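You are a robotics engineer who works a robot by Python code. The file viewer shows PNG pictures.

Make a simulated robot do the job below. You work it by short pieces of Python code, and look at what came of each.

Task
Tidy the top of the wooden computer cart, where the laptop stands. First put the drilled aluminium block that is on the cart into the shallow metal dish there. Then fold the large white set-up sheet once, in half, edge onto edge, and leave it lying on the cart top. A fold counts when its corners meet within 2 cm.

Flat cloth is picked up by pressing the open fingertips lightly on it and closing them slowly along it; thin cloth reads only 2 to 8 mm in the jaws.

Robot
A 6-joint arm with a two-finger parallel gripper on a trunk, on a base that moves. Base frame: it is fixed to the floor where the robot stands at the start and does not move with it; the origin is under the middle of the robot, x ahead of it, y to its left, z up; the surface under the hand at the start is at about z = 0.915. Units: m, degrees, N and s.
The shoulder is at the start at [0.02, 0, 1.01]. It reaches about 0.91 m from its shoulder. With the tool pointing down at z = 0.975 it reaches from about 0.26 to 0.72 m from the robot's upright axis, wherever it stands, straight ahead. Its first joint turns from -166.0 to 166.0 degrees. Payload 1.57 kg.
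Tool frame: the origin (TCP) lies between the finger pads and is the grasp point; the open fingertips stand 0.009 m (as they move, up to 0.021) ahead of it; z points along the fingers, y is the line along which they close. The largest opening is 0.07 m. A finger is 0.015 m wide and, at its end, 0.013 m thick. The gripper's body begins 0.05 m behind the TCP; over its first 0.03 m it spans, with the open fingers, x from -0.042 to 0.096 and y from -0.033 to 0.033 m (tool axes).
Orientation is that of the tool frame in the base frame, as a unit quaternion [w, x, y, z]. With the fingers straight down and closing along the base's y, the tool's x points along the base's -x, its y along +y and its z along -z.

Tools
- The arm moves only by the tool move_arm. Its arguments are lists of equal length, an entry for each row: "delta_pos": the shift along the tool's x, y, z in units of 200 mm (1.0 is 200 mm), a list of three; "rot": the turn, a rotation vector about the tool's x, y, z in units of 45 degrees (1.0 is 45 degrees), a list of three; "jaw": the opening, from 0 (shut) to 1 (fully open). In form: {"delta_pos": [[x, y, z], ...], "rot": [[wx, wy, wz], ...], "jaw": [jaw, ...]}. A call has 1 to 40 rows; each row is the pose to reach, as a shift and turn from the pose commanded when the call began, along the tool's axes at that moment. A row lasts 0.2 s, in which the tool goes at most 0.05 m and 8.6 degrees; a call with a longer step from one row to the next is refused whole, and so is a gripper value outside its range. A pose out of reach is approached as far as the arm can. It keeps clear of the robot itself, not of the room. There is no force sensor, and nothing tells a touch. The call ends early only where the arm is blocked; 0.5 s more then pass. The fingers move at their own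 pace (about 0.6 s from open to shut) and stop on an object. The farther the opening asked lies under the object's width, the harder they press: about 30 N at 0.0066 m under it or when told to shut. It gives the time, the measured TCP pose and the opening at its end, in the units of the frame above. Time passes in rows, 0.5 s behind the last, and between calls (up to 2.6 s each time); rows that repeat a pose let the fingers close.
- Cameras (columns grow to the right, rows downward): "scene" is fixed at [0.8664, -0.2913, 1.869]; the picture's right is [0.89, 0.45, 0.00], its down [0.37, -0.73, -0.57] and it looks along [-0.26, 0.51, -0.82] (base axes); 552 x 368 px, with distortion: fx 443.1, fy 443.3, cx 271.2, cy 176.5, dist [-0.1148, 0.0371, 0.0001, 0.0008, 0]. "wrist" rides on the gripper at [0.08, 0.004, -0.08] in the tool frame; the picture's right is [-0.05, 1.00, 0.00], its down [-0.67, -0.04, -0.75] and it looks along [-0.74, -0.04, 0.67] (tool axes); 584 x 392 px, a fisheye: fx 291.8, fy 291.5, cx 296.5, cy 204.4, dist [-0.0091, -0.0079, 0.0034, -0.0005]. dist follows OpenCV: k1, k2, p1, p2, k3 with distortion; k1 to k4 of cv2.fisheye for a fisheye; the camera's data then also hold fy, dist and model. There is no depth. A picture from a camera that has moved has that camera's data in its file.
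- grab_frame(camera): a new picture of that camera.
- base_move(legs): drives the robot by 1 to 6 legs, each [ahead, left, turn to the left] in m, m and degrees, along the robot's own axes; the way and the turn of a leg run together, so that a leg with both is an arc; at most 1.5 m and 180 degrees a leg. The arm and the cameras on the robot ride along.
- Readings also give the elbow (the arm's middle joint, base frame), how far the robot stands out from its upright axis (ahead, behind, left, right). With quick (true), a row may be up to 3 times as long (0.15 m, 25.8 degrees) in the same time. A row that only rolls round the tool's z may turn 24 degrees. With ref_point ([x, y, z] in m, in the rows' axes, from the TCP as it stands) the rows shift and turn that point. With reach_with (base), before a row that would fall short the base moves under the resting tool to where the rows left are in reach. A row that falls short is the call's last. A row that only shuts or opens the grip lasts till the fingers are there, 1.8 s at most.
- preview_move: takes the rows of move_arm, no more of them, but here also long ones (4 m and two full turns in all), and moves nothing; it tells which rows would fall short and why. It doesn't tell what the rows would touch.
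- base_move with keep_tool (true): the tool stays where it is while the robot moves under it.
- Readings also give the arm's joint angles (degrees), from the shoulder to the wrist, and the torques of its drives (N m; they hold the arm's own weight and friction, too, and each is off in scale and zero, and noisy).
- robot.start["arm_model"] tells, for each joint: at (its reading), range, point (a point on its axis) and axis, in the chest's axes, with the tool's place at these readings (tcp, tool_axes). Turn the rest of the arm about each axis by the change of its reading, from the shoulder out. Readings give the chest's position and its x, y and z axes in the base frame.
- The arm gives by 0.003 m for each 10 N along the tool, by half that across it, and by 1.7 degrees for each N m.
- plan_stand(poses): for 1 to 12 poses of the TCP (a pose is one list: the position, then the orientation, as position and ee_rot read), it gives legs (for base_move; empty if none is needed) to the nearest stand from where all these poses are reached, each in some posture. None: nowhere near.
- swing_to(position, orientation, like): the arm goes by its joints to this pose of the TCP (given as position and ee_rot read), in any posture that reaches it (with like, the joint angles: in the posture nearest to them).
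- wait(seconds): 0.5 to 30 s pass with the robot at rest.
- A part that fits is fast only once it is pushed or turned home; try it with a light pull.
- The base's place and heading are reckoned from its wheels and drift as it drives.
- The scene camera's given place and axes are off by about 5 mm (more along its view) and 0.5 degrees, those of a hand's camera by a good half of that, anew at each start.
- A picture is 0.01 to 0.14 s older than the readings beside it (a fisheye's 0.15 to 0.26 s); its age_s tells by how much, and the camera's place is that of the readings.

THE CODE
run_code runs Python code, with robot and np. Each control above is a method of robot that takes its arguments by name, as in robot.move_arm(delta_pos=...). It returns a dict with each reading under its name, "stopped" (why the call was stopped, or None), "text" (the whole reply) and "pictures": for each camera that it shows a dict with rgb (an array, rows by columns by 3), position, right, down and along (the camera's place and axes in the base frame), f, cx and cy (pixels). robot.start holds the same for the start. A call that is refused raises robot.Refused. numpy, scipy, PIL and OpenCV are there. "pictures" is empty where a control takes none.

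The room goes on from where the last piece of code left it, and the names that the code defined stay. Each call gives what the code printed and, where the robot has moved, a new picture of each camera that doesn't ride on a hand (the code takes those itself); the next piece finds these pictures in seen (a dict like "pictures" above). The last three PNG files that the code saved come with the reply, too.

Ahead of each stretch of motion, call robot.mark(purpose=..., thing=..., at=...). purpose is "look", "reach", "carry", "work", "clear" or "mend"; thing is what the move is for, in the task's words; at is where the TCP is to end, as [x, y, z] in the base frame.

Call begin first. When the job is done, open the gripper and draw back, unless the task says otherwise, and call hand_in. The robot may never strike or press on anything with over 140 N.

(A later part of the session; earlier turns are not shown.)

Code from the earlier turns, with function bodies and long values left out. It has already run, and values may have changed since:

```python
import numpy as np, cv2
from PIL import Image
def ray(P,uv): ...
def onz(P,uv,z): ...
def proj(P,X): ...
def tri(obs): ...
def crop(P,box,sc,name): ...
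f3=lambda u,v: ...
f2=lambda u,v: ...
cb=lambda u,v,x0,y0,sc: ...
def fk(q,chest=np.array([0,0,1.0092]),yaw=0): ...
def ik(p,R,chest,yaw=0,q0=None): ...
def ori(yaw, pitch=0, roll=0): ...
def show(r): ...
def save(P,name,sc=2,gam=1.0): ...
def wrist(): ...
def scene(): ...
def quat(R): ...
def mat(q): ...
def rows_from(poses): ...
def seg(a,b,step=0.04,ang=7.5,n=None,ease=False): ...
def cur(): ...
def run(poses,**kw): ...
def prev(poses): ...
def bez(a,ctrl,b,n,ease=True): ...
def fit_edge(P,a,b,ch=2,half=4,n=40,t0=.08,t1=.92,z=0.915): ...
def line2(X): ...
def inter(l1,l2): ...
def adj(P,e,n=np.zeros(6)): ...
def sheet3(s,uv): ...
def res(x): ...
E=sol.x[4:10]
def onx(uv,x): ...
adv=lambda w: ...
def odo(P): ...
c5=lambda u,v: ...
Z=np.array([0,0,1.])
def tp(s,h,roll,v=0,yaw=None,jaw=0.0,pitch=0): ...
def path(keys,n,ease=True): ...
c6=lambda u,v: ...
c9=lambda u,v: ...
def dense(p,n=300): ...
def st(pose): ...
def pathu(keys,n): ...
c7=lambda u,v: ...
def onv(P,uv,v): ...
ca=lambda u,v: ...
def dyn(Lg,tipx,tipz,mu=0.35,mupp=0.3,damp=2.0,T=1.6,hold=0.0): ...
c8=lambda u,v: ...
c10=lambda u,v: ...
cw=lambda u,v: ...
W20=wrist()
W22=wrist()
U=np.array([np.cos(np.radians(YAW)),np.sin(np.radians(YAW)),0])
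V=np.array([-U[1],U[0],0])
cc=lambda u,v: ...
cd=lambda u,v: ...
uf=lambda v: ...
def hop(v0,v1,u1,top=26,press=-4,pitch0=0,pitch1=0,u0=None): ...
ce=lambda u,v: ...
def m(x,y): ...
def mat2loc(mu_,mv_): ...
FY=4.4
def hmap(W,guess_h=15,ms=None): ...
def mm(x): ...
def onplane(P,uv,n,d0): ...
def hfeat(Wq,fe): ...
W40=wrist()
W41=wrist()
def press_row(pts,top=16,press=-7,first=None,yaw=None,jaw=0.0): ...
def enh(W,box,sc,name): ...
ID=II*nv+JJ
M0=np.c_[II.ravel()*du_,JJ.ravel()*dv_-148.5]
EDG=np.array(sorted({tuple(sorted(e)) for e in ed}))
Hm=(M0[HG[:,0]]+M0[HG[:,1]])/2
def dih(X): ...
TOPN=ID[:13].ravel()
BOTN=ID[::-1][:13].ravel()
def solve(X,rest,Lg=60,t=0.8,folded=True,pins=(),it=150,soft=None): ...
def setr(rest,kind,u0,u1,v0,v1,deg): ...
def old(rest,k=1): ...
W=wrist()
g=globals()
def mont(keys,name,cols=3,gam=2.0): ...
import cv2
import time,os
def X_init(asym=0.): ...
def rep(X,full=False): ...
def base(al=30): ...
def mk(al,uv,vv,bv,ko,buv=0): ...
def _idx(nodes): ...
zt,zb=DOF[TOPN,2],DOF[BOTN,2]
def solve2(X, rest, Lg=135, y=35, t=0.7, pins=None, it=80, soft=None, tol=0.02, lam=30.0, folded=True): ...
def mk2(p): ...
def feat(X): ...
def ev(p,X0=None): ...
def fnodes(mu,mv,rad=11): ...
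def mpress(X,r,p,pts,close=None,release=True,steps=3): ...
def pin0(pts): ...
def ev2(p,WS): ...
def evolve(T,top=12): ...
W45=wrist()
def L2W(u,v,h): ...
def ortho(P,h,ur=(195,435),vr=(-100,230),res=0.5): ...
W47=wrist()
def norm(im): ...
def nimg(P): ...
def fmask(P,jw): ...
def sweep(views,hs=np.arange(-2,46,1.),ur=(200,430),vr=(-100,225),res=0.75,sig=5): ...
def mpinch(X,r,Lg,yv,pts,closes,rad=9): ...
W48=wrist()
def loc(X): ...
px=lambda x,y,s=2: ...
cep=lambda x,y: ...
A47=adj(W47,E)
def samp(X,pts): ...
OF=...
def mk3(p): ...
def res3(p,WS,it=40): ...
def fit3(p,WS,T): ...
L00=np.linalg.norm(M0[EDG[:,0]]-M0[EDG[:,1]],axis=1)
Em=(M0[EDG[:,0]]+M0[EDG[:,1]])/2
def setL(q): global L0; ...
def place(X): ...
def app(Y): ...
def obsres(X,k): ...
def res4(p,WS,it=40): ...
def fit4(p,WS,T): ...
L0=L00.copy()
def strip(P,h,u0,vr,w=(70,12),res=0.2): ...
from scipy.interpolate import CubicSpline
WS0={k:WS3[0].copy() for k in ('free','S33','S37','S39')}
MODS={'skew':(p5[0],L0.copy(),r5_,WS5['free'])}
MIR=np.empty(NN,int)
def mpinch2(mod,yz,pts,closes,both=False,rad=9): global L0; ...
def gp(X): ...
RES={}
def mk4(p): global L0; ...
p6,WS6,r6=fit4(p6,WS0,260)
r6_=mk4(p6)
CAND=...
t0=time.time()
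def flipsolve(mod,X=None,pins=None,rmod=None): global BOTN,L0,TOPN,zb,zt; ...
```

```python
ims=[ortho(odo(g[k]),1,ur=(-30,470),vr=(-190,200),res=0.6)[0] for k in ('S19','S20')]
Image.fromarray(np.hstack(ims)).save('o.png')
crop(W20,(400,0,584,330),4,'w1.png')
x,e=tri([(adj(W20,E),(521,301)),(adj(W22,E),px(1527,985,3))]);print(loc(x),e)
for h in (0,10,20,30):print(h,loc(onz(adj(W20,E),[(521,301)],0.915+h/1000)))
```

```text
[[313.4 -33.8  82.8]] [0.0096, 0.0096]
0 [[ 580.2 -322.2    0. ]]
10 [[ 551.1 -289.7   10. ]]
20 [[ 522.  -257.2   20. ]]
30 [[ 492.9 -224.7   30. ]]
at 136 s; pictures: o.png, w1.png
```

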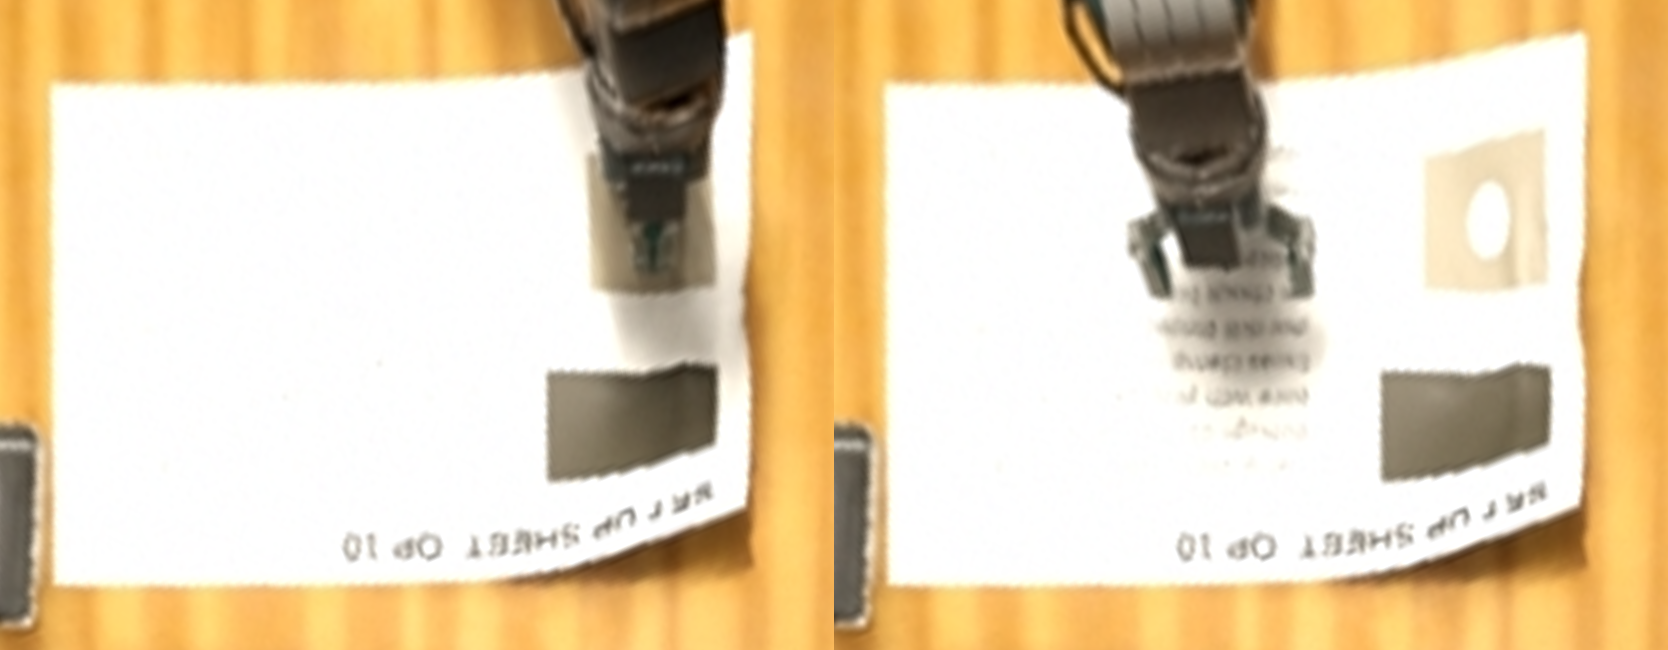

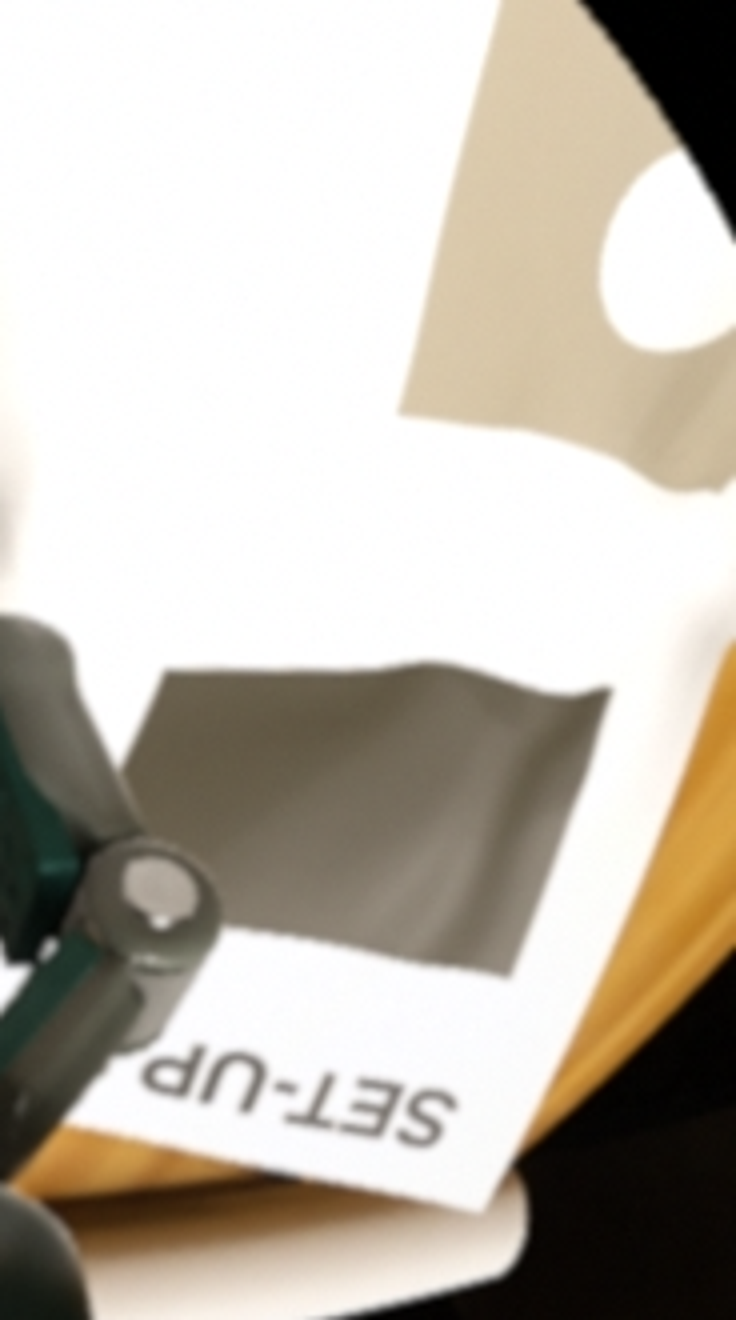

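```python
L0=L00.copy()
VY=FY+90
u1,v1=mat2loc(150,-5);u2,v2=mat2loc(100,-50)
a=cur();mid=tp(u2,58,0,v=v2,yaw=FY+76,jaw=0.6);tgt=tp(u1,42,0,v=v1,yaw=VY,jaw=0.35)
P1=bez(a,[a[0]+Z*0.012+U*0.01],mid,5);P2=seg(mid,tgt,n=3)
txt=robot.preview_move(**rows_from(P1+P2))['text'];print(txt);assert 'every row' in txt
robot.mark(purpose='mend',thing='set-up sheet',at=tp(u1,-3,0,v=v1,yaw=VY)[0].tolist())
run(P1);W49=wrist();S49=scene()
run(P2);W50=wrist();S50=scene()
save(W49,'w1.png',2,1.0);save(W50,'w2.png',2,1.0)
```

```text
every row is in reach
stopped None pos [0.773, 0.3505, 0.9939] err [-0.0008 -0.0027  0.0004] rot err [ 0.    0.   -0.04] open 0.0417 q [70.2, 42.4, 0.0, 64.1, 0.1, 73.4, -61.1] tau [0.17, -23.48, -0.47, -8.98, 0.05, 0.26, -0.02]
stopped None pos [0.82, 0.3993, 0.9783] err [-0.0002 -0.0025  0.0008] rot err [-0.12  0.11 -0.16] open 0.024 q [64.3, 38.1, 0.0, 74.1, -0.1, 67.7, -69.0] tau [-0.17, -23.29, -0.43, -8.27, 0.04, 0.23, -0.01]
at 139 s; pictures: scene, w1.png, w2.png
```

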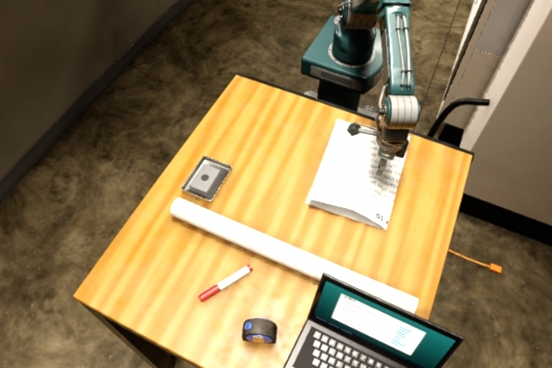

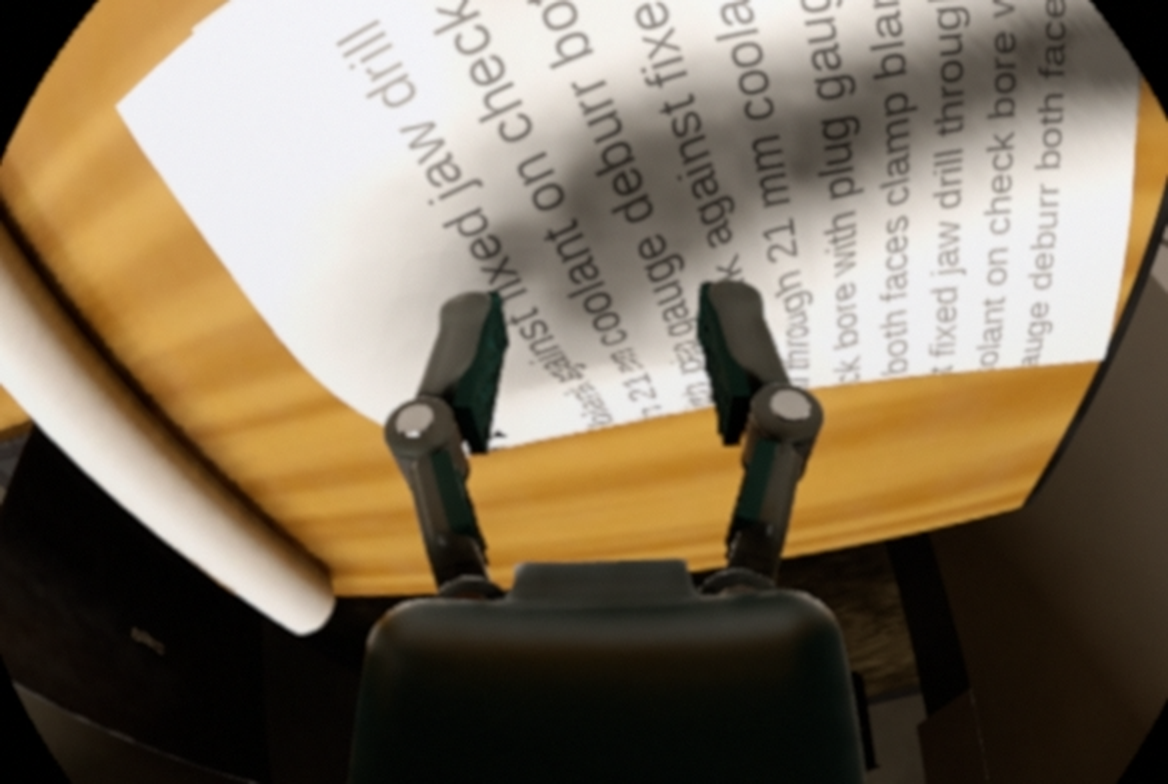

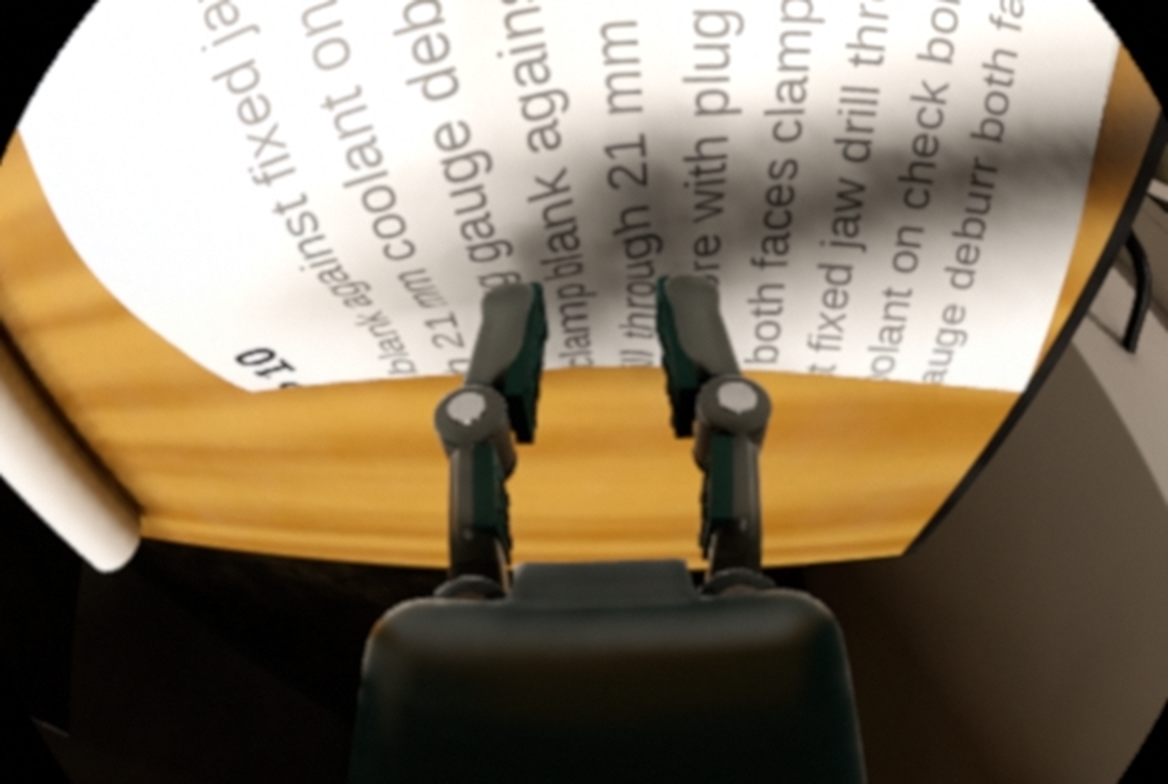

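```python
from scipy.interpolate import RBFInterpolator
res=0.75;uu,vv=np.meshgrid(np.arange(205,428,res),np.arange(215,-100,-res))
pts0=np.array([(*mat2loc(a,b),h+2) for a,b,h,_ in OF if a<=210]+[(*mat2loc(150,-20),11),(*mat2loc(180,-45),9),(*mat2loc(150,-45),17),(*mat2loc(150,-148),29)])
Hs=RBFInterpolator(pts0[:,:2],pts0[:,2],smoothing=30)(np.c_[uu.ravel(),vv.ravel()]).reshape(uu.shape)
VIEWS=[(W49,50),(W50,28),(W47,35),(W45,35),(W41,0),(W48,70),(W,0),(W40,20)]
NV=[(adj(P,E),nimg(P),fmask(P,j)) for P,j in VIEWS]
def warp(Hs,k):
    A,n,m=NV[k];X=L2W(uu,vv,Hs).reshape(-1,3);q=proj(A,X).astype(np.float32).reshape(*uu.shape,2)
    a=cv2.remap(n,q[...,0],q[...,1],cv2.INTER_CUBIC);mk_=cv2.remap(m,q[...,0],q[...,1],cv2.INTER_LINEAR)
    Jq=np.abs(np.gradient(q[...,0],axis=1)*np.gradient(q[...,1],axis=0)-np.gradient(q[...,0],axis=0)*np.gradient(q[...,1],axis=1))/res**2
    a=cv2.GaussianBlur(a,(0,0),0.7/res);a=a-cv2.GaussianBlur(a,(0,0),4/res);return a,mk_*np.clip((Jq-0.6)/1.0,0,1)
def refine(Hs,offs,sig,sm):
    bl=lambda a:cv2.GaussianBlur(a.astype(np.float32),(0,0),sig/res);C=[]
    for o in offs:
        I=[warp(Hs+o,k) for k in range(len(NV))];I=[(a/np.sqrt(bl(a*a*m)/(bl(m)+1e-3)+2e-4),m) for a,m in I];num=0;den=0
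        for i in range(len(I)):
            for j in range(i):
                if (i,j)==(3,2):continue
                m=I[i][1]*I[j][1];num=num+I[i][0]*I[j][0]*m;den=den+m
        C.append(bl(num)/(bl(den)+0.3))
    C=np.array(C);k=C.argmax(0).clip(1,len(offs)-2);tk=lambda d:np.take_along_axis(C,(k+d)[None],0)[0];c0,cm,cp=tk(0),tk(-1),tk(1)
    d=offs[k]+(offs[1]-offs[0])*np.clip(0.5*(cm-cp)/np.minimum(cm-2*c0+cp,-1e-4),-1,1);w=np.clip(c0-0.3,0,1)**2*(uu<414)*(vv>-45)*(vv<170)*(uu>235)
    G=lambda a:cv2.GaussianBlur(a.astype(np.float32),(0,0),sm/res);return Hs+G(d*w)/(G(w)+2e-3),c0
for offs,sig,sm in ((np.arange(-7,7.1,1),6,9),(np.arange(-4,4.1,1),5,6),(np.arange(-3,3.1,.75),4,4),(np.arange(-2,2.1,.5),3.5,3)):Hs,Cc=refine(Hs,offs,sig,sm)
col=cv2.applyColorMap(((Hs%10)/10*255).astype(np.uint8),cv2.COLORMAP_TWILIGHT)[...,::-1]*np.clip(Cc/0.6,0.15,1)[...,None]
I=[warp(Hs,k) for k in range(len(NV))];av=sum(a*m for a,m in I)/(sum(m for a,m in I)+0.05);tx=np.clip(200-av*900,0,255)
Image.fromarray(np.hstack([col,np.repeat(tx[...,None],3,2)]).astype(np.uint8)).resize((uu.shape[1]*6,uu.shape[0]*3),Image.BICUBIC).save('o.png')
mus=list(range(40,211,10));print('   mu',' '.join('%4d'%m for m in mus))
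for mv in range(100,-101,-10):
    row=[]
    for mu in mus:
        u0,v0=mat2loc(min(mu,204),mv);i=int((215-v0)/res);j=int((u0-205)/res);row.append('%4.1f'%Hs[i,j] if Cc[i,j]>0.35 else '   .')
    print('%5d'%mv,' '.join(row))
```

```text
mu   40   50   60   70   80   90  100  110  120  130  140  150  160  170  180  190  200  210
  100    .    .  2.2  1.5  1.2    .    .    .    .    .    .    .    .    .    .    .    .    .
   90    .    .    .    .    .    .    .    .    .    .    .    .    .    .    .    .    .    .
   80    .    .  1.8  1.5    .    .  0.7    .    .    .    .    .    .    .    .    .    .    .
   70    .    .    .    .    .    .    .    .    .    .    .    .    .    .    .    .    .    .
   60    .    .  2.5  2.2  2.1  1.5  1.2  0.8    .    .    .    .    .    .    .    .    .    .
   50    .    .    .    .    .    .    .    .    .    .    .    .    .    .    .    .    .    .
   40    .    .  4.6    .    .    .    .    .    .    .    .    .    .    .    .    .    .    .
   30    .    .    .    .    .    .    .    .    .    .    .    .    .    .    .    .    .    .
   20    .    .    .  7.9    .    .    .    .    .    .    .    .    .    .    .    .    .    .
   10    .    .    .    .    .    .    .    .    .    .    .    .    .    .    .    .    .    .
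    0    .  6.3    .  7.0    .    .    .    .    .    .    .    .    .    .    .    .    . 11.6
  -10    .    .    .    .    .    .  8.1    .    .    .    .    .    .    .    .    .    . 14.4
  -20 10.6 10.2    .    .    .    . 10.6    . 10.7    .    .    .    .    .    .    .    . 16.9
  -30    .    .    .    .    . 13.8    .    .    .    .    .    .    .    .    .    .    .    .
  -40 14.3    .    . 14.6    . 17.7    .    . 17.3    .    .    .    .  8.5    .    .    .    .
  -50 17.2    .    .    .    .    .    .    .    .    .    .    .    .    . 11.1    .    .    .
  -60    . 20.8    .    .    .    .    .    .    .    .    .    .    .    .    .    .    .    .
  -70    .    .    .    .    .    .    .    .    .    . 22.8    .    .    .    .    .    .    .
  -80    .    . 28.4 27.1    .    . 29.4    .    .    .    .    .    .    .    .    .    .    .
  -90    .    .    .    .    .    .    .    .    .    .    .    .    .    .    .    .    .    .
 -100    .    .    .    .    .    .    .    .    .    .    .    .    .    .    .    .    .    .
at 139 s; pictures: o.png
```

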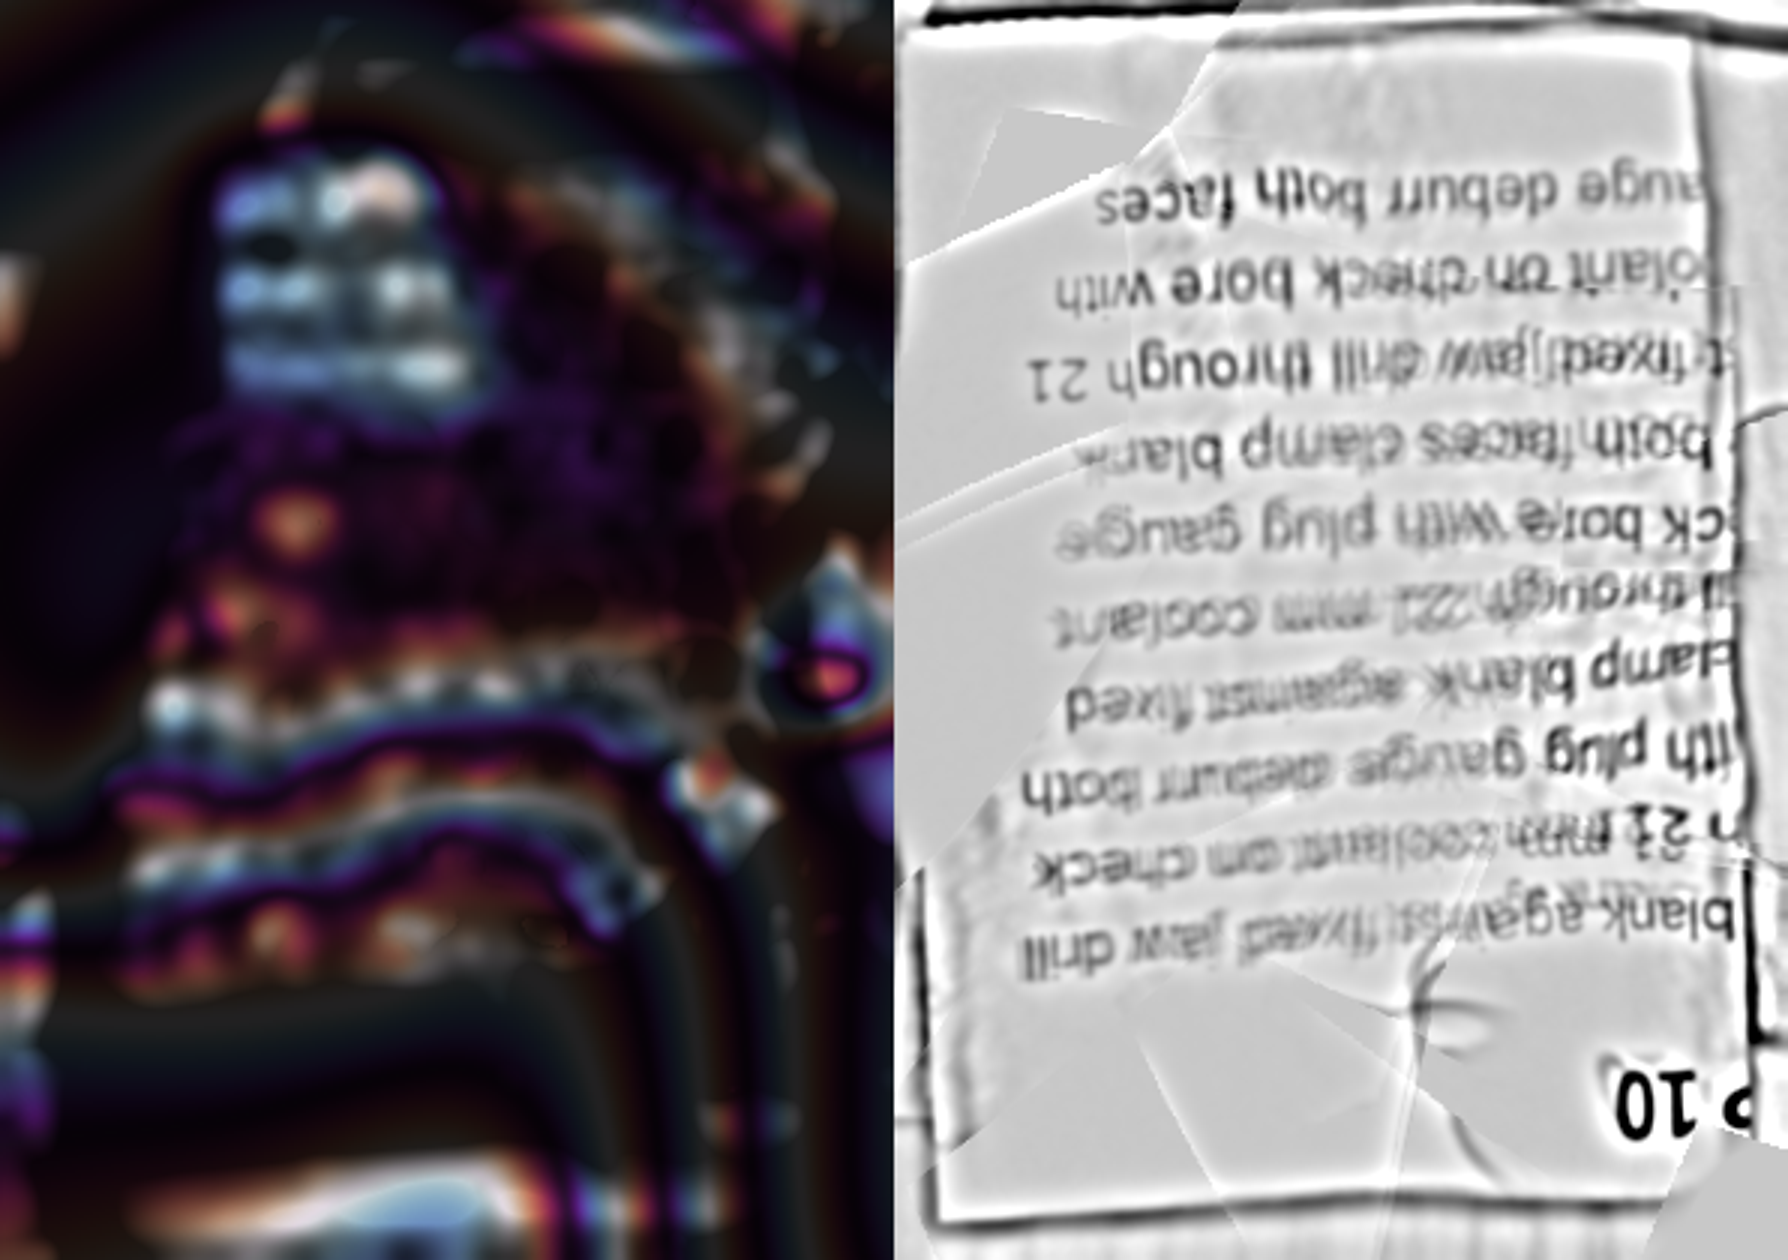

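```python
Hs0=RBFInterpolator(pts0[:,:2],pts0[:,2],smoothing=30)(np.c_[uu.ravel(),vv.ravel()]).reshape(uu.shape)
def fmask2(P):
    rgb=P['rgb'].astype(float);m=(cv2.cvtColor(P['rgb'],cv2.COLOR_RGB2HSV)[...,1]<75).astype(np.uint8);return m
m49=np.ones((392,584),np.float32);m50=m49.copy()
for m,polys in ((m49,[[(218,143),(255,143),(256,230),(190,230)],[(347,138),(380,138),(415,225),(355,225)]]),(m50,[[(238,138),(274,138),(274,225),(215,225)],[(325,135),(360,135),(388,225),(330,225)]])):
    for p_ in polys:cv2.fillPoly(m,[np.array(p_,np.int32)],0)
    m[230:]=0;yy,xx=np.mgrid[:392,:584];m[np.hypot(xx-296.5,yy-204.4)>315]=0
NV=[(adj(W49,E),nimg(W49),m49),(adj(W50,E),nimg(W50),m50)];Hs=Hs0.copy()
for offs,sig,sm in ((np.arange(-7,7.1,1),7,9),(np.arange(-4,4.1,1),5,6),(np.arange(-3,3.1,.75),4,4),(np.arange(-2,2.1,.5),3.5,3)):Hs,Cc=refine(Hs,offs,sig,sm)
I=[warp(Hs,k) for k in range(len(NV))];tx=[np.clip(200-a*m*900,0,255) for a,m in I]
Image.fromarray(np.dstack([tx[0],tx[1],tx[1]]).astype(np.uint8)).resize((uu.shape[1]*3,uu.shape[0]*3),Image.BICUBIC).save('o.png')
mus=list(range(70,211,10));print('   mu',' '.join('%4d'%m for m in mus))
for mv in range(97,-90,-20):
    row=[]
    for mu in mus:
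        u0,v0=mat2loc(min(mu,204),mv);i=int((215-v0)/res);j=int((u0-205)/res);row.append('%4.1f'%Hs[i,j] if Cc[i,j]>0.2 else '   .')
    print('%5d'%mv,' '.join(row))
```

```text
mu   70   80   90  100  110  120  130  140  150  160  170  180  190  200  210
   97    .  2.1 -0.4 -1.4 -2.0  0.8  0.5  2.1  3.1  6.5  7.8 11.7 15.4    . 12.7
   77    .    . -1.0 -1.5 -2.5 -3.1    . -3.5    . -0.2  3.8  9.0 11.4 11.4 10.0
   57    .    . -0.5 -0.6 -2.0 -2.7 -2.9 -3.3 -1.3    .  2.6  7.9    .  5.4  5.7
   37    .    .  0.8  0.0 -0.3 -1.6 -2.5 -4.5 -5.6 -2.2    .    .    .    .    .
   17    .    .  2.1  1.8  0.7  0.2 -1.0 -1.9 -3.3 -4.3  1.9    .    .    .    .
   -3    .    .  0.2 -1.2 -2.0 -2.3 -3.0 -3.7  0.4  6.6    .    .    .    .    .
  -23    .    .  3.2  3.1  3.0  3.3  3.8  3.9    .    .    .    .    .    .    .
  -43    . 10.1  9.9 10.4 10.5 10.4 10.3 10.0  7.7 10.4    .    .    .    .    .
  -63 16.2 16.2 16.1 16.1 15.9 15.3 14.8 13.4 11.9 13.4    .    .    .    .    .
  -83 21.1 20.9 20.8 20.1 19.5 20.6 26.1 26.3 22.4    .    .    .    .    .    .
at 139 s; pictures: o.png
```

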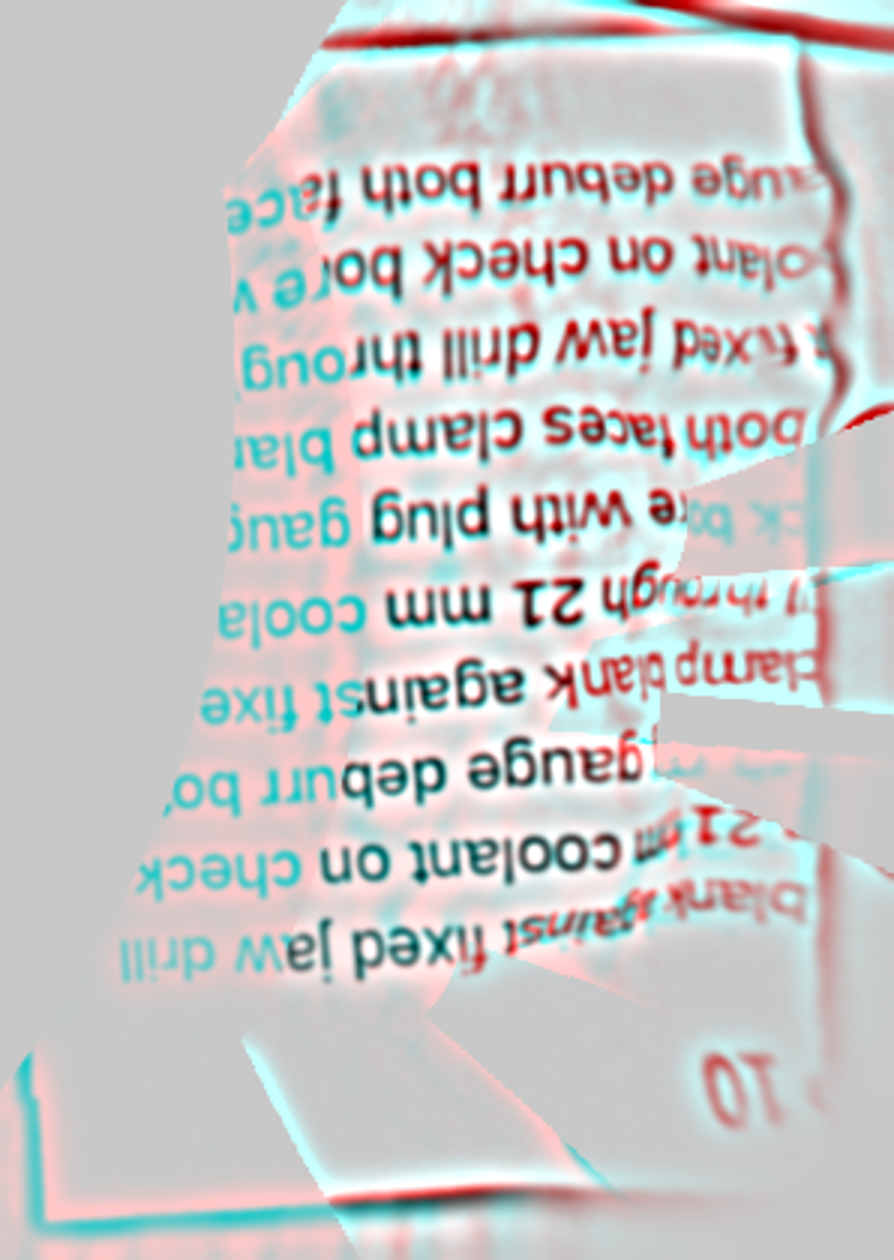

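```python
A50=adj(W50,E);A49=adj(W49,E)
a=norm(ortho(A50,5,ur=(310,450),vr=(-90,130),res=0.2)[0]);b=norm(ortho(A49,5,ur=(310,450),vr=(-90,130),res=0.2)[0]);c=norm(ortho(A47,8,ur=(310,430),vr=(-90,130),res=0.2)[0])
Image.fromarray(np.ascontiguousarray(np.hstack([a,b,c]).astype(np.uint8)[::-1,::-1])).resize((1800,990),Image.LANCZOS).save('o3.png')
print(loc(A50['position']),loc(A49['position']),loc(A47['position']))
```

```text
[[276.7  58.7 142.9]] [[230.7  32.  158. ]] [[390.3  97.8 139.1]]
at 139 s; pictures: o3.png
```

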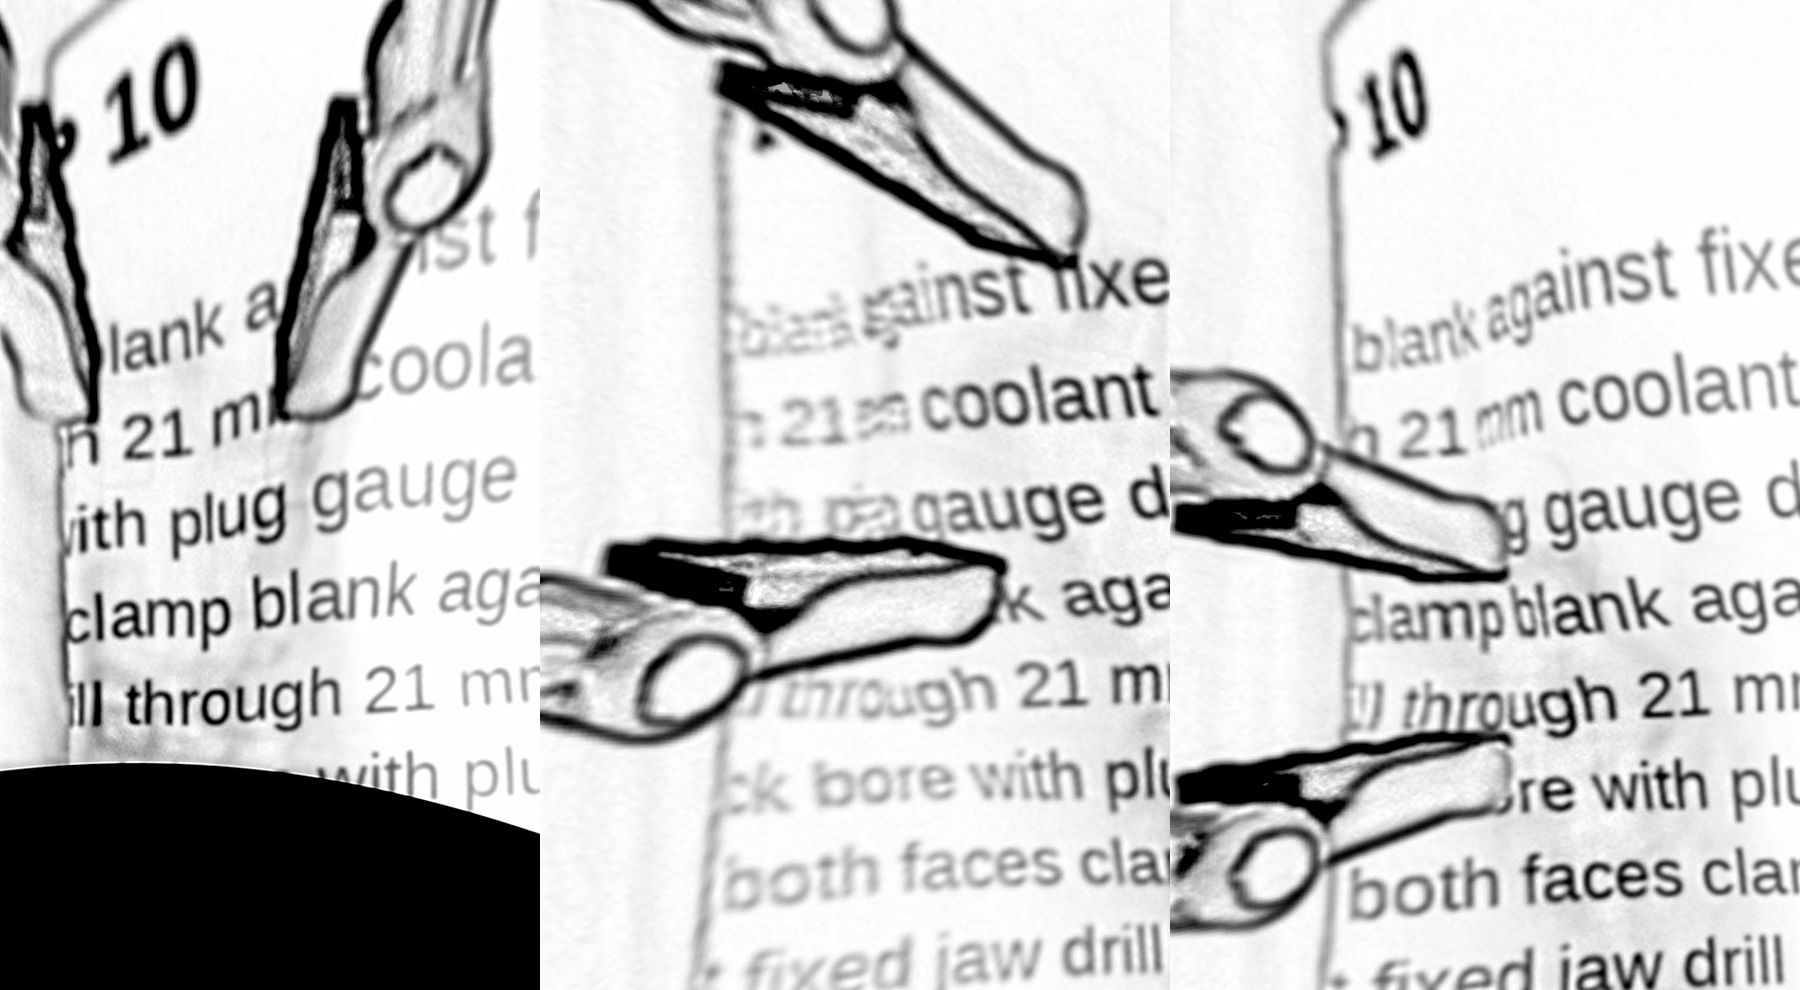

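```python
def mpinch3(mod,yz,pts,closes,both=False):
    global L0
    Lg,L0,r,X=MODS[mod];yv=np.where((Hm[:,0]<150)|(Hm[:,0]>270),np.maximum(yz,np.degrees(np.abs(r))+yz*(np.abs(r)>np.radians(yz))),300.)
    ns=[fnodes(*q,rad=8.5) for q in pts];n=np.concatenate(ns);kw=dict(Lg=Lg,y=yv,it=30,tol=0.1);Xfree=X.copy();z0=X[n,2].max()
    for s in (0.5,1):
        T=X[n].copy();T[:,2]=z0*(1-s)+0.4;X,r=solve2(X,r,pins=(n,T,np.tile([0,0,1e6],(len(n),1))),**kw)
    d=np.array(pts[1],float)-pts[0];d/=np.linalg.norm(d);sg=np.r_[np.ones(len(ns[0])),np.zeros(len(ns[1]))]
    mid=np.mean(pts,0);X=X.copy();bump=1.5*np.exp(-(((M0[TOPN]-mid)@d)/15)**2);X[TOPN,2]+=bump
    if both:n=np.r_[n,MIR[n]];sg=np.r_[sg,sg];X[BOTN,2]+=bump
    T0=X[n].copy();T0[:,2]=0.4;out=[];c0=0;Xr=Xfree
    for cl in closes:
        for c in (np.array([0.1,0.4,1])*cl if c0==0 else [(c0+cl)/2,cl]):
            T=T0.copy();T[:,:2]+=sg[:,None]*d*c;X,r=solve2(X,r,pins=(n,T,np.tile([1e6,1e6,1e6],(len(n),1))),**kw)
        c0=cl;Xr,_=solve2(X,r,Lg=Lg,y=300,it=150,tol=0.02,lam=100.);out.append((cl,X,Xr,r))
    return out
def gp(X):
    d=X[ID[0,0]]-X[ID[28,0]];return '%2.0f/%2.0f'%(np.linalg.norm(d),np.linalg.norm(X[ID[0,20]]-X[ID[28,20]]))
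t0=time.time()
for mu in (37,67,97,127):
  for mv in (-104,-74,-45):
    s='%4d %4d '%(mu,mv)
    for mod in ('hinge','puck','combo'):
        o=mpinch3(mod,30,[(mu,mv-37),(mu,mv+37)],(12,20,28));RES[mu,mv,mod]=o;s+=' | '+' '.join(gp(Xr) for cl,X,Xr,r in o)
    print(s,round(time.time()-t0))
```

```text
37 -104  | 28/ 4 19/ 5 11/ 6 | 17/ 4 15/ 4 16/ 4 | 33/13 28/13 27/13 17
  37  -74  | 24/ 4  6/14  8/15 | 15/ 4  5/ 9  8/12 | 31/14 20/18 17/23 40
  37  -45  | 26/ 5  4/11  6/23 | 16/ 4  5/ 8  8/13 | 32/14 17/19 17/24 62
  67 -104  | 27/ 4 18/ 4 12/ 6 | 17/ 4 11/ 3 13/ 3 | 34/13 23/12 21/13 75
  67  -74  | 21/ 4  7/ 5 10/10 |  7/ 3  8/ 4 11/ 4 | 26/12 20/11 13/14 90
  67  -45  |  8/ 4  7/ 5  8/10 |  4/ 3  6/ 4 10/ 4 | 23/11 10/11  7/14 104
  97 -104  | 40/ 4 31/ 3 23/ 4 | 14/ 4 11/ 4 13/ 3 | 41/12 26/11 26/11 119
  97  -74  | 15/ 4  7/ 7 10/12 |  8/ 3  9/ 4 11/ 5 | 28/11 27/12 25/16 135
  97  -45  |  4/ 4  7/ 8 13/12 |  5/ 3  7/ 4  9/ 6 | 21/10  9/13  8/16 148
 127 -104  |  1/ 2 21/ 3 15/ 3 | 26/ 4 10/ 6  6/ 5 | 41/11 44/10 32/10 160
 127  -74  | 31/ 2 22/ 3 19/ 3 | 25/ 4 27/ 3 29/ 4 | 54/ 8 43/ 7 40/ 9 171
 127  -45  | 11/ 2 16/ 4 22/ 5 | 21/ 4 18/ 3 22/ 4 | 39/ 8 27/ 9 27/12 184
at 139 s; pictures: none, as the robot has not moved
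```

```python
t0=time.time()
for pts in ([(82,-82),(82,-8)],):
  for yz,both,cl in ((15,False,(8,14,20)),(30,True,(12,20,28)),(60,False,(20,28,36)),(60,True,(20,28,36)),(95,False,(28,36,44))):
    s='%s y%d both %d '%(pts[0],yz,both)
    for mod in ('hinge','puck','combo'):
        o=mpinch3(mod,yz,pts,cl,both);RES['t',yz,both,mod]=o;s+=' | '+' '.join(gp(Xr)+'(%2.0f)'%Xr[ID[:10,4:11],2].max() for cl,X,Xr,r in o)
    print(s,round(time.time()-t0))
print(rep(RES[97,-45,'combo'][1][2],True))
```

```text
(82, -82) y15 both 0  |  9/ 4(26)  7/ 9(28) 10/16(29) |  5/ 3(22)  7/ 5(23) 12/ 5(26) | 19/10(27)  9/13(27) 15/16(27) 16
(82, -82) y30 both 1  | 13/ 3(30)  4/ 4(30) 13/ 4(31) |  4/ 3(24)  5/ 3(28)  4/ 3(31) | 26/12(27) 11/11(30)  9/11(30) 34
(82, -82) y60 both 0  | 12/ 3(30)  4/ 5(30)  7/ 7(31) |  9/ 4(27)  8/ 3(27)  7/ 3(23) | 27/12(27) 12/10(33)  9/11(33) 50
(82, -82) y60 both 1  | 21/ 3(30) 11/ 3(32)  5/ 4(32) |  3/ 5(17)  4/ 3(27)  5/ 3(31) | 30/12(27) 21/10(33)  9/10(32) 68
(82, -82) y95 both 0  | 30/ 4(26) 14/ 3(30)  5/ 4(30) | 20/ 3(20)  4/ 4(21)  8/ 3(27) | 38/13(29) 27/12(27) 19/10(33) 85
R top 11 bot 4 gap 9 | L top 7 bot 2 gap 13 | fold R 16 C 6 L 27 | Rmid 19 Lmid 19 Cmid 5 openC 6
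top
[[11 12 12 20 17  6  4  3  4  5  7]
 [12 13 13 19 17  5  3  3  4  6  8]
 [14 14 14 19 16  5  2  2  4  7 10]
 [16 16 15 19 16  4  1  4  7 11 14]
 [19 19 18 18 15  5  5  8 12 16 19]
 [20 21 21 20 16  7  8 13 17 21 24]
 [17 14 10  8  6  4  7 13 18 22 27]
 [16 12  9  8  7  6  4  8 13 19 27]]
bot
[[ 4  4  4  5  6  4  4  3  2  2  2]
 [ 1  1  1  1  3  3  2  1  0  1  1]
 [ 0  0  0  0  1  1  1  0  0  0  0]
 [ 0  0  0  1  1  1  1  1  0  0  0]
 [ 0  0  0  0  0  0  0  0  0  0  0]
 [ 0  0  0  0  0  0  0  0  0  1  3]
 [ 3  2  2  3  4  3  3  3  4  7 11]
 [16 12  9  8  7  6  4  8 13 19 27]]
at 139 s; pictures: none, as the robot has not moved
```

```python
L0=L00.copy()
uq,vq=293.,16.
hh=lambda w,tip:tip-(11.4-adv(w/1000)*1000)
a=cur();over=tp(uq,hh(61,36),0,v=vq,yaw=VY,jaw=61/70)
P=bez(a,[a[0]-U*0.035-V*0.02+Z*0.004,over[0]+Z*0.016],over,4)+[tp(uq,hh(61,t),0,v=vq,yaw=VY,jaw=61/70) for t in (22,10,3,-1)]
print([np.round(st(q)).tolist() for q in P])
txt=robot.preview_move(**rows_from(P))['text'];print(txt);assert 'every row' in txt
robot.mark(purpose='mend',thing='set-up sheet',at=P[-1][0].tolist())
run(P);W51=wrist();S51=scene();save(W51,'w1.png',2,1.0)
Image.fromarray(ortho(odo(S51),1,ur=(170,470),vr=(-130,270),res=0.45)[0]).save('o.png')
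```

```text
[[344.0, 43.0, 49.0], [323.0, 44.0, 35.0], [302.0, 40.0, 22.0], [293.0, 29.0, 16.0], [293.0, 15.0, 16.0], [293.0, 3.0, 16.0], [293.0, -4.0, 16.0], [293.0, -8.0, 16.0]]
every row is in reach
stopped None pos [0.7579, 0.3561, 0.9294] err [ 0.0009 -0.001   0.0024] rot err [ 0.   -0.11 -0.27] open 0.061 q [71.4, 43.8, 0.0, 72.3, 0.1, 63.8, -76.1] tau [-0.54, -21.61, -0.52, -6.76, 0.01, -0.04, -0.02]
at 141 s; pictures: scene, w1.png, o.png
```

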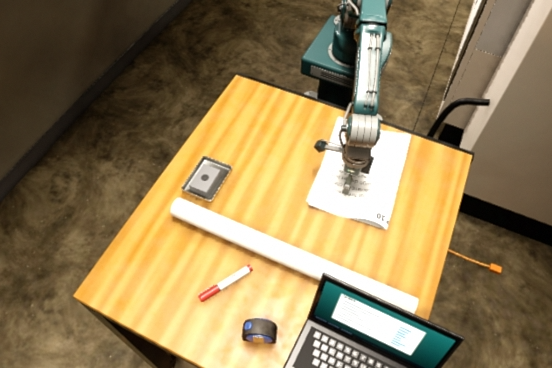

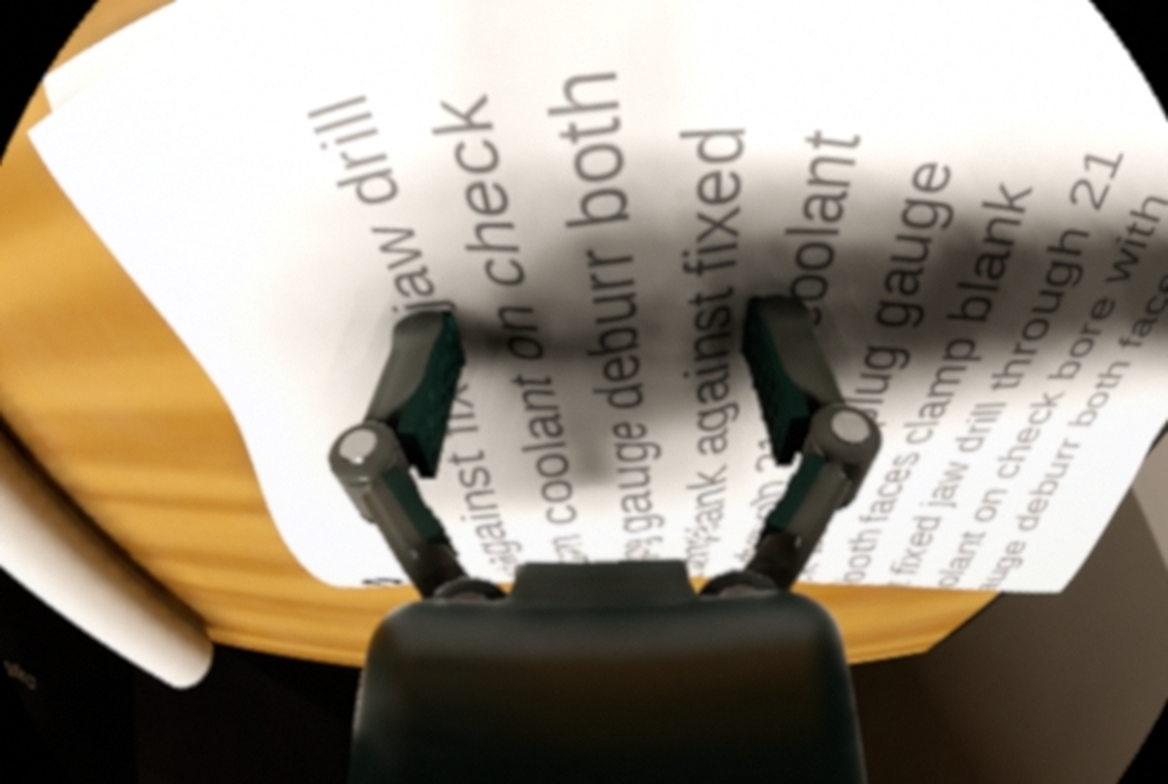

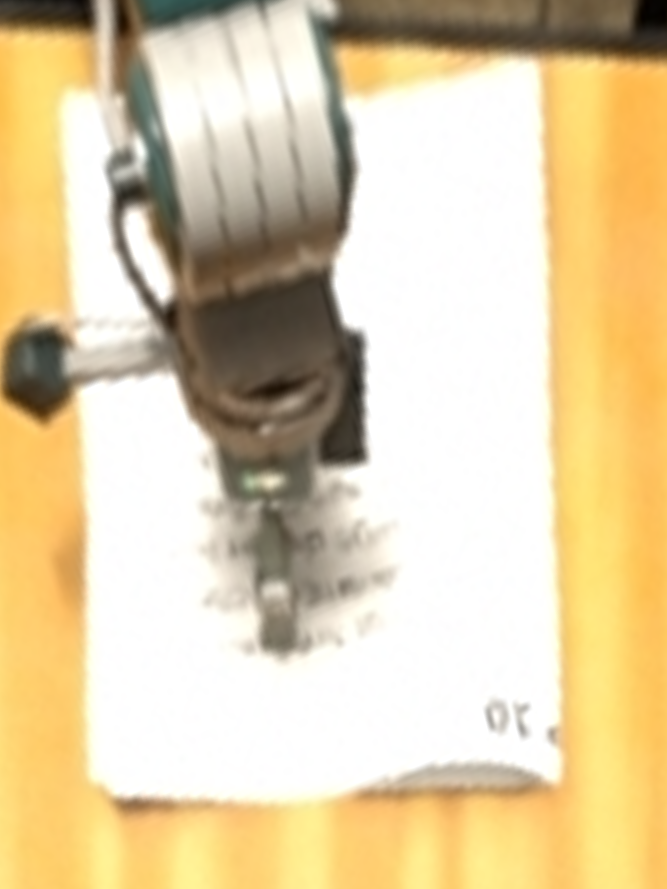

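```python
ws=[57,53,49,45,45];js=[61,57,53,49,45]
P=[tp(uq,hh(w,-1.3),0,v=vq+(61-w)/2,yaw=VY,jaw=j/70) for w,j in zip(ws,js)]
run(P);W52=wrist();S52=scene();save(W52,'w1.png',2,1.0)
Image.fromarray(ortho(odo(S52),1,ur=(170,470),vr=(-130,270),res=0.45)[0]).save('o.png')
```

```text
stopped None pos [0.756, 0.3633, 0.9339] err [-0.0006 -0.0018  0.0025] rot err [-0.11 -0.   -0.27] open 0.0446 q [71.3, 42.1, 0.0, 74.5, 0.0, 63.2, -75.9] tau [-0.02, -20.41, -0.5, -6.62, -0.11, 0.2, -0.07]
at 143 s; pictures: scene, w1.png, o.png
```

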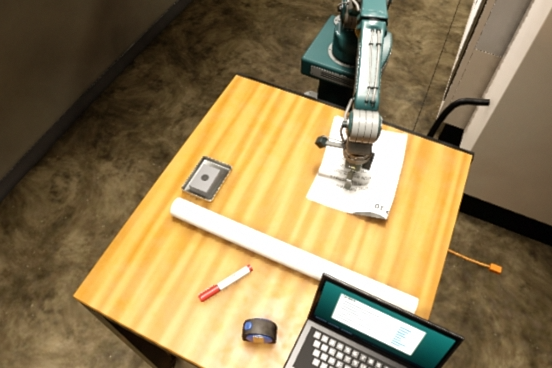

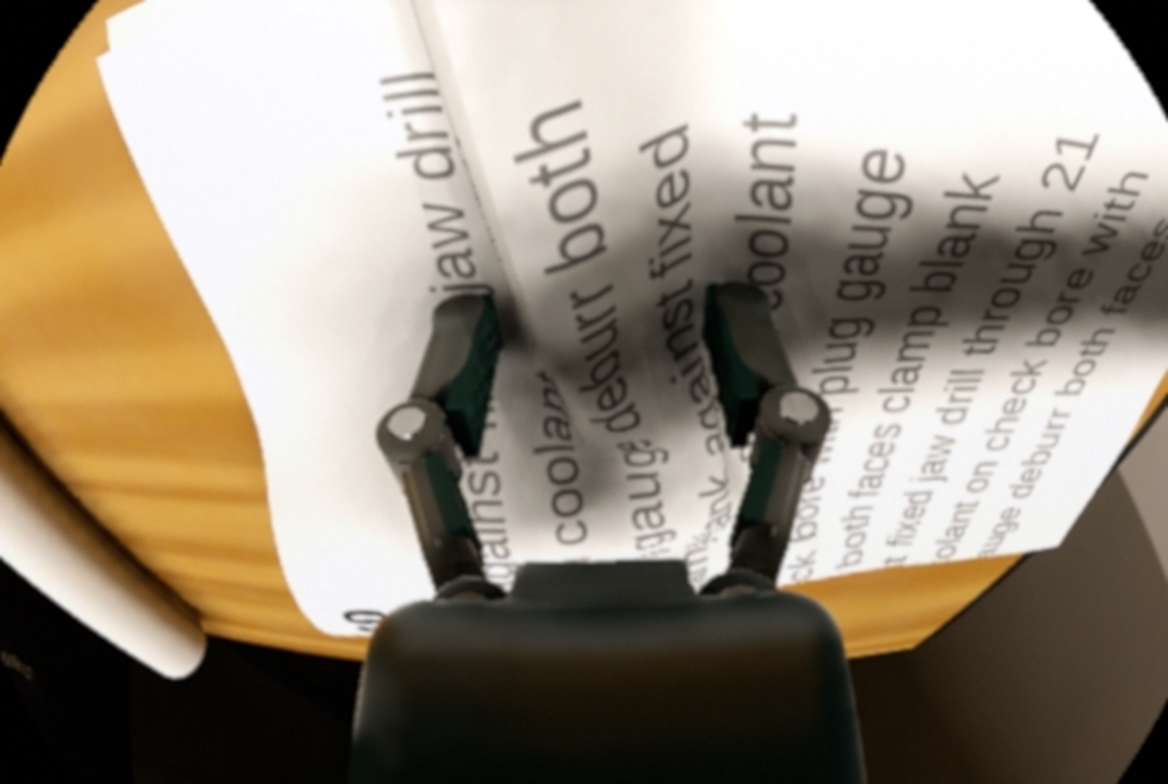

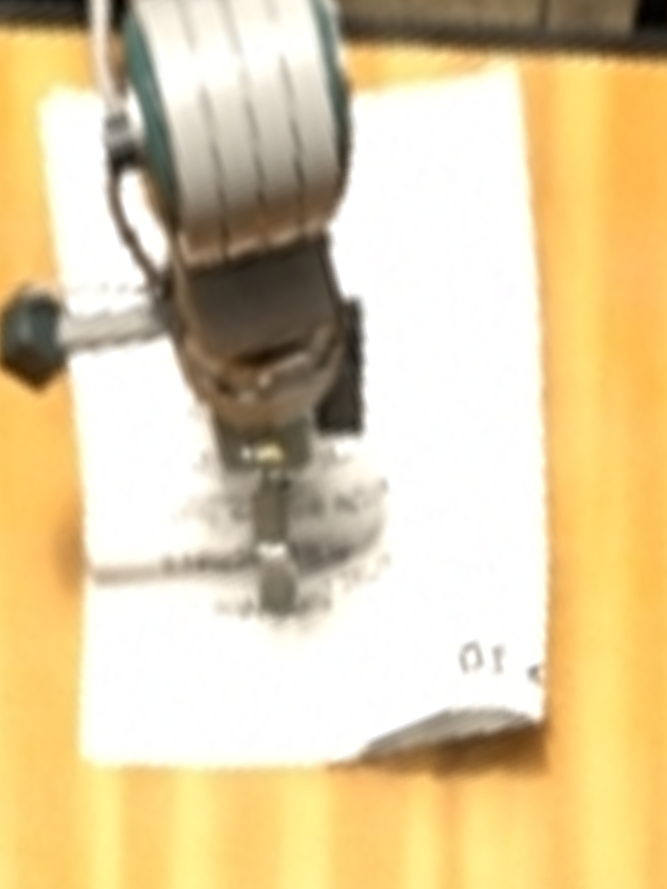

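```python
v3=vq+8
P=[tp(uq,hh(45,t),0,v=v3,yaw=VY,jaw=45/70) for t in (3,9)]+[tp(uq,hh(w,t),0,v=v3,yaw=VY,jaw=w/70) for t,w in ((20,50),(38,55),(58,60))]
run(P);W53=wrist();S53=scene();save(W53,'w1.png',2,1.0)
Image.fromarray(ortho(odo(S53),1,ur=(170,470),vr=(-130,270),res=0.45)[0]).save('o.png')
```

```text
stopped None pos [0.7562, 0.364, 0.9861] err [-0.0004 -0.0011 -0.0003] rot err [-0.23 -0.01 -0.27] open 0.0599 q [71.3, 39.2, 0.0, 70.9, 0.0, 69.5, -75.9] tau [-0.32, -22.86, -0.56, -8.66, -0.06, 0.15, -0.04]
at 144 s; pictures: scene, w1.png, o.png
```

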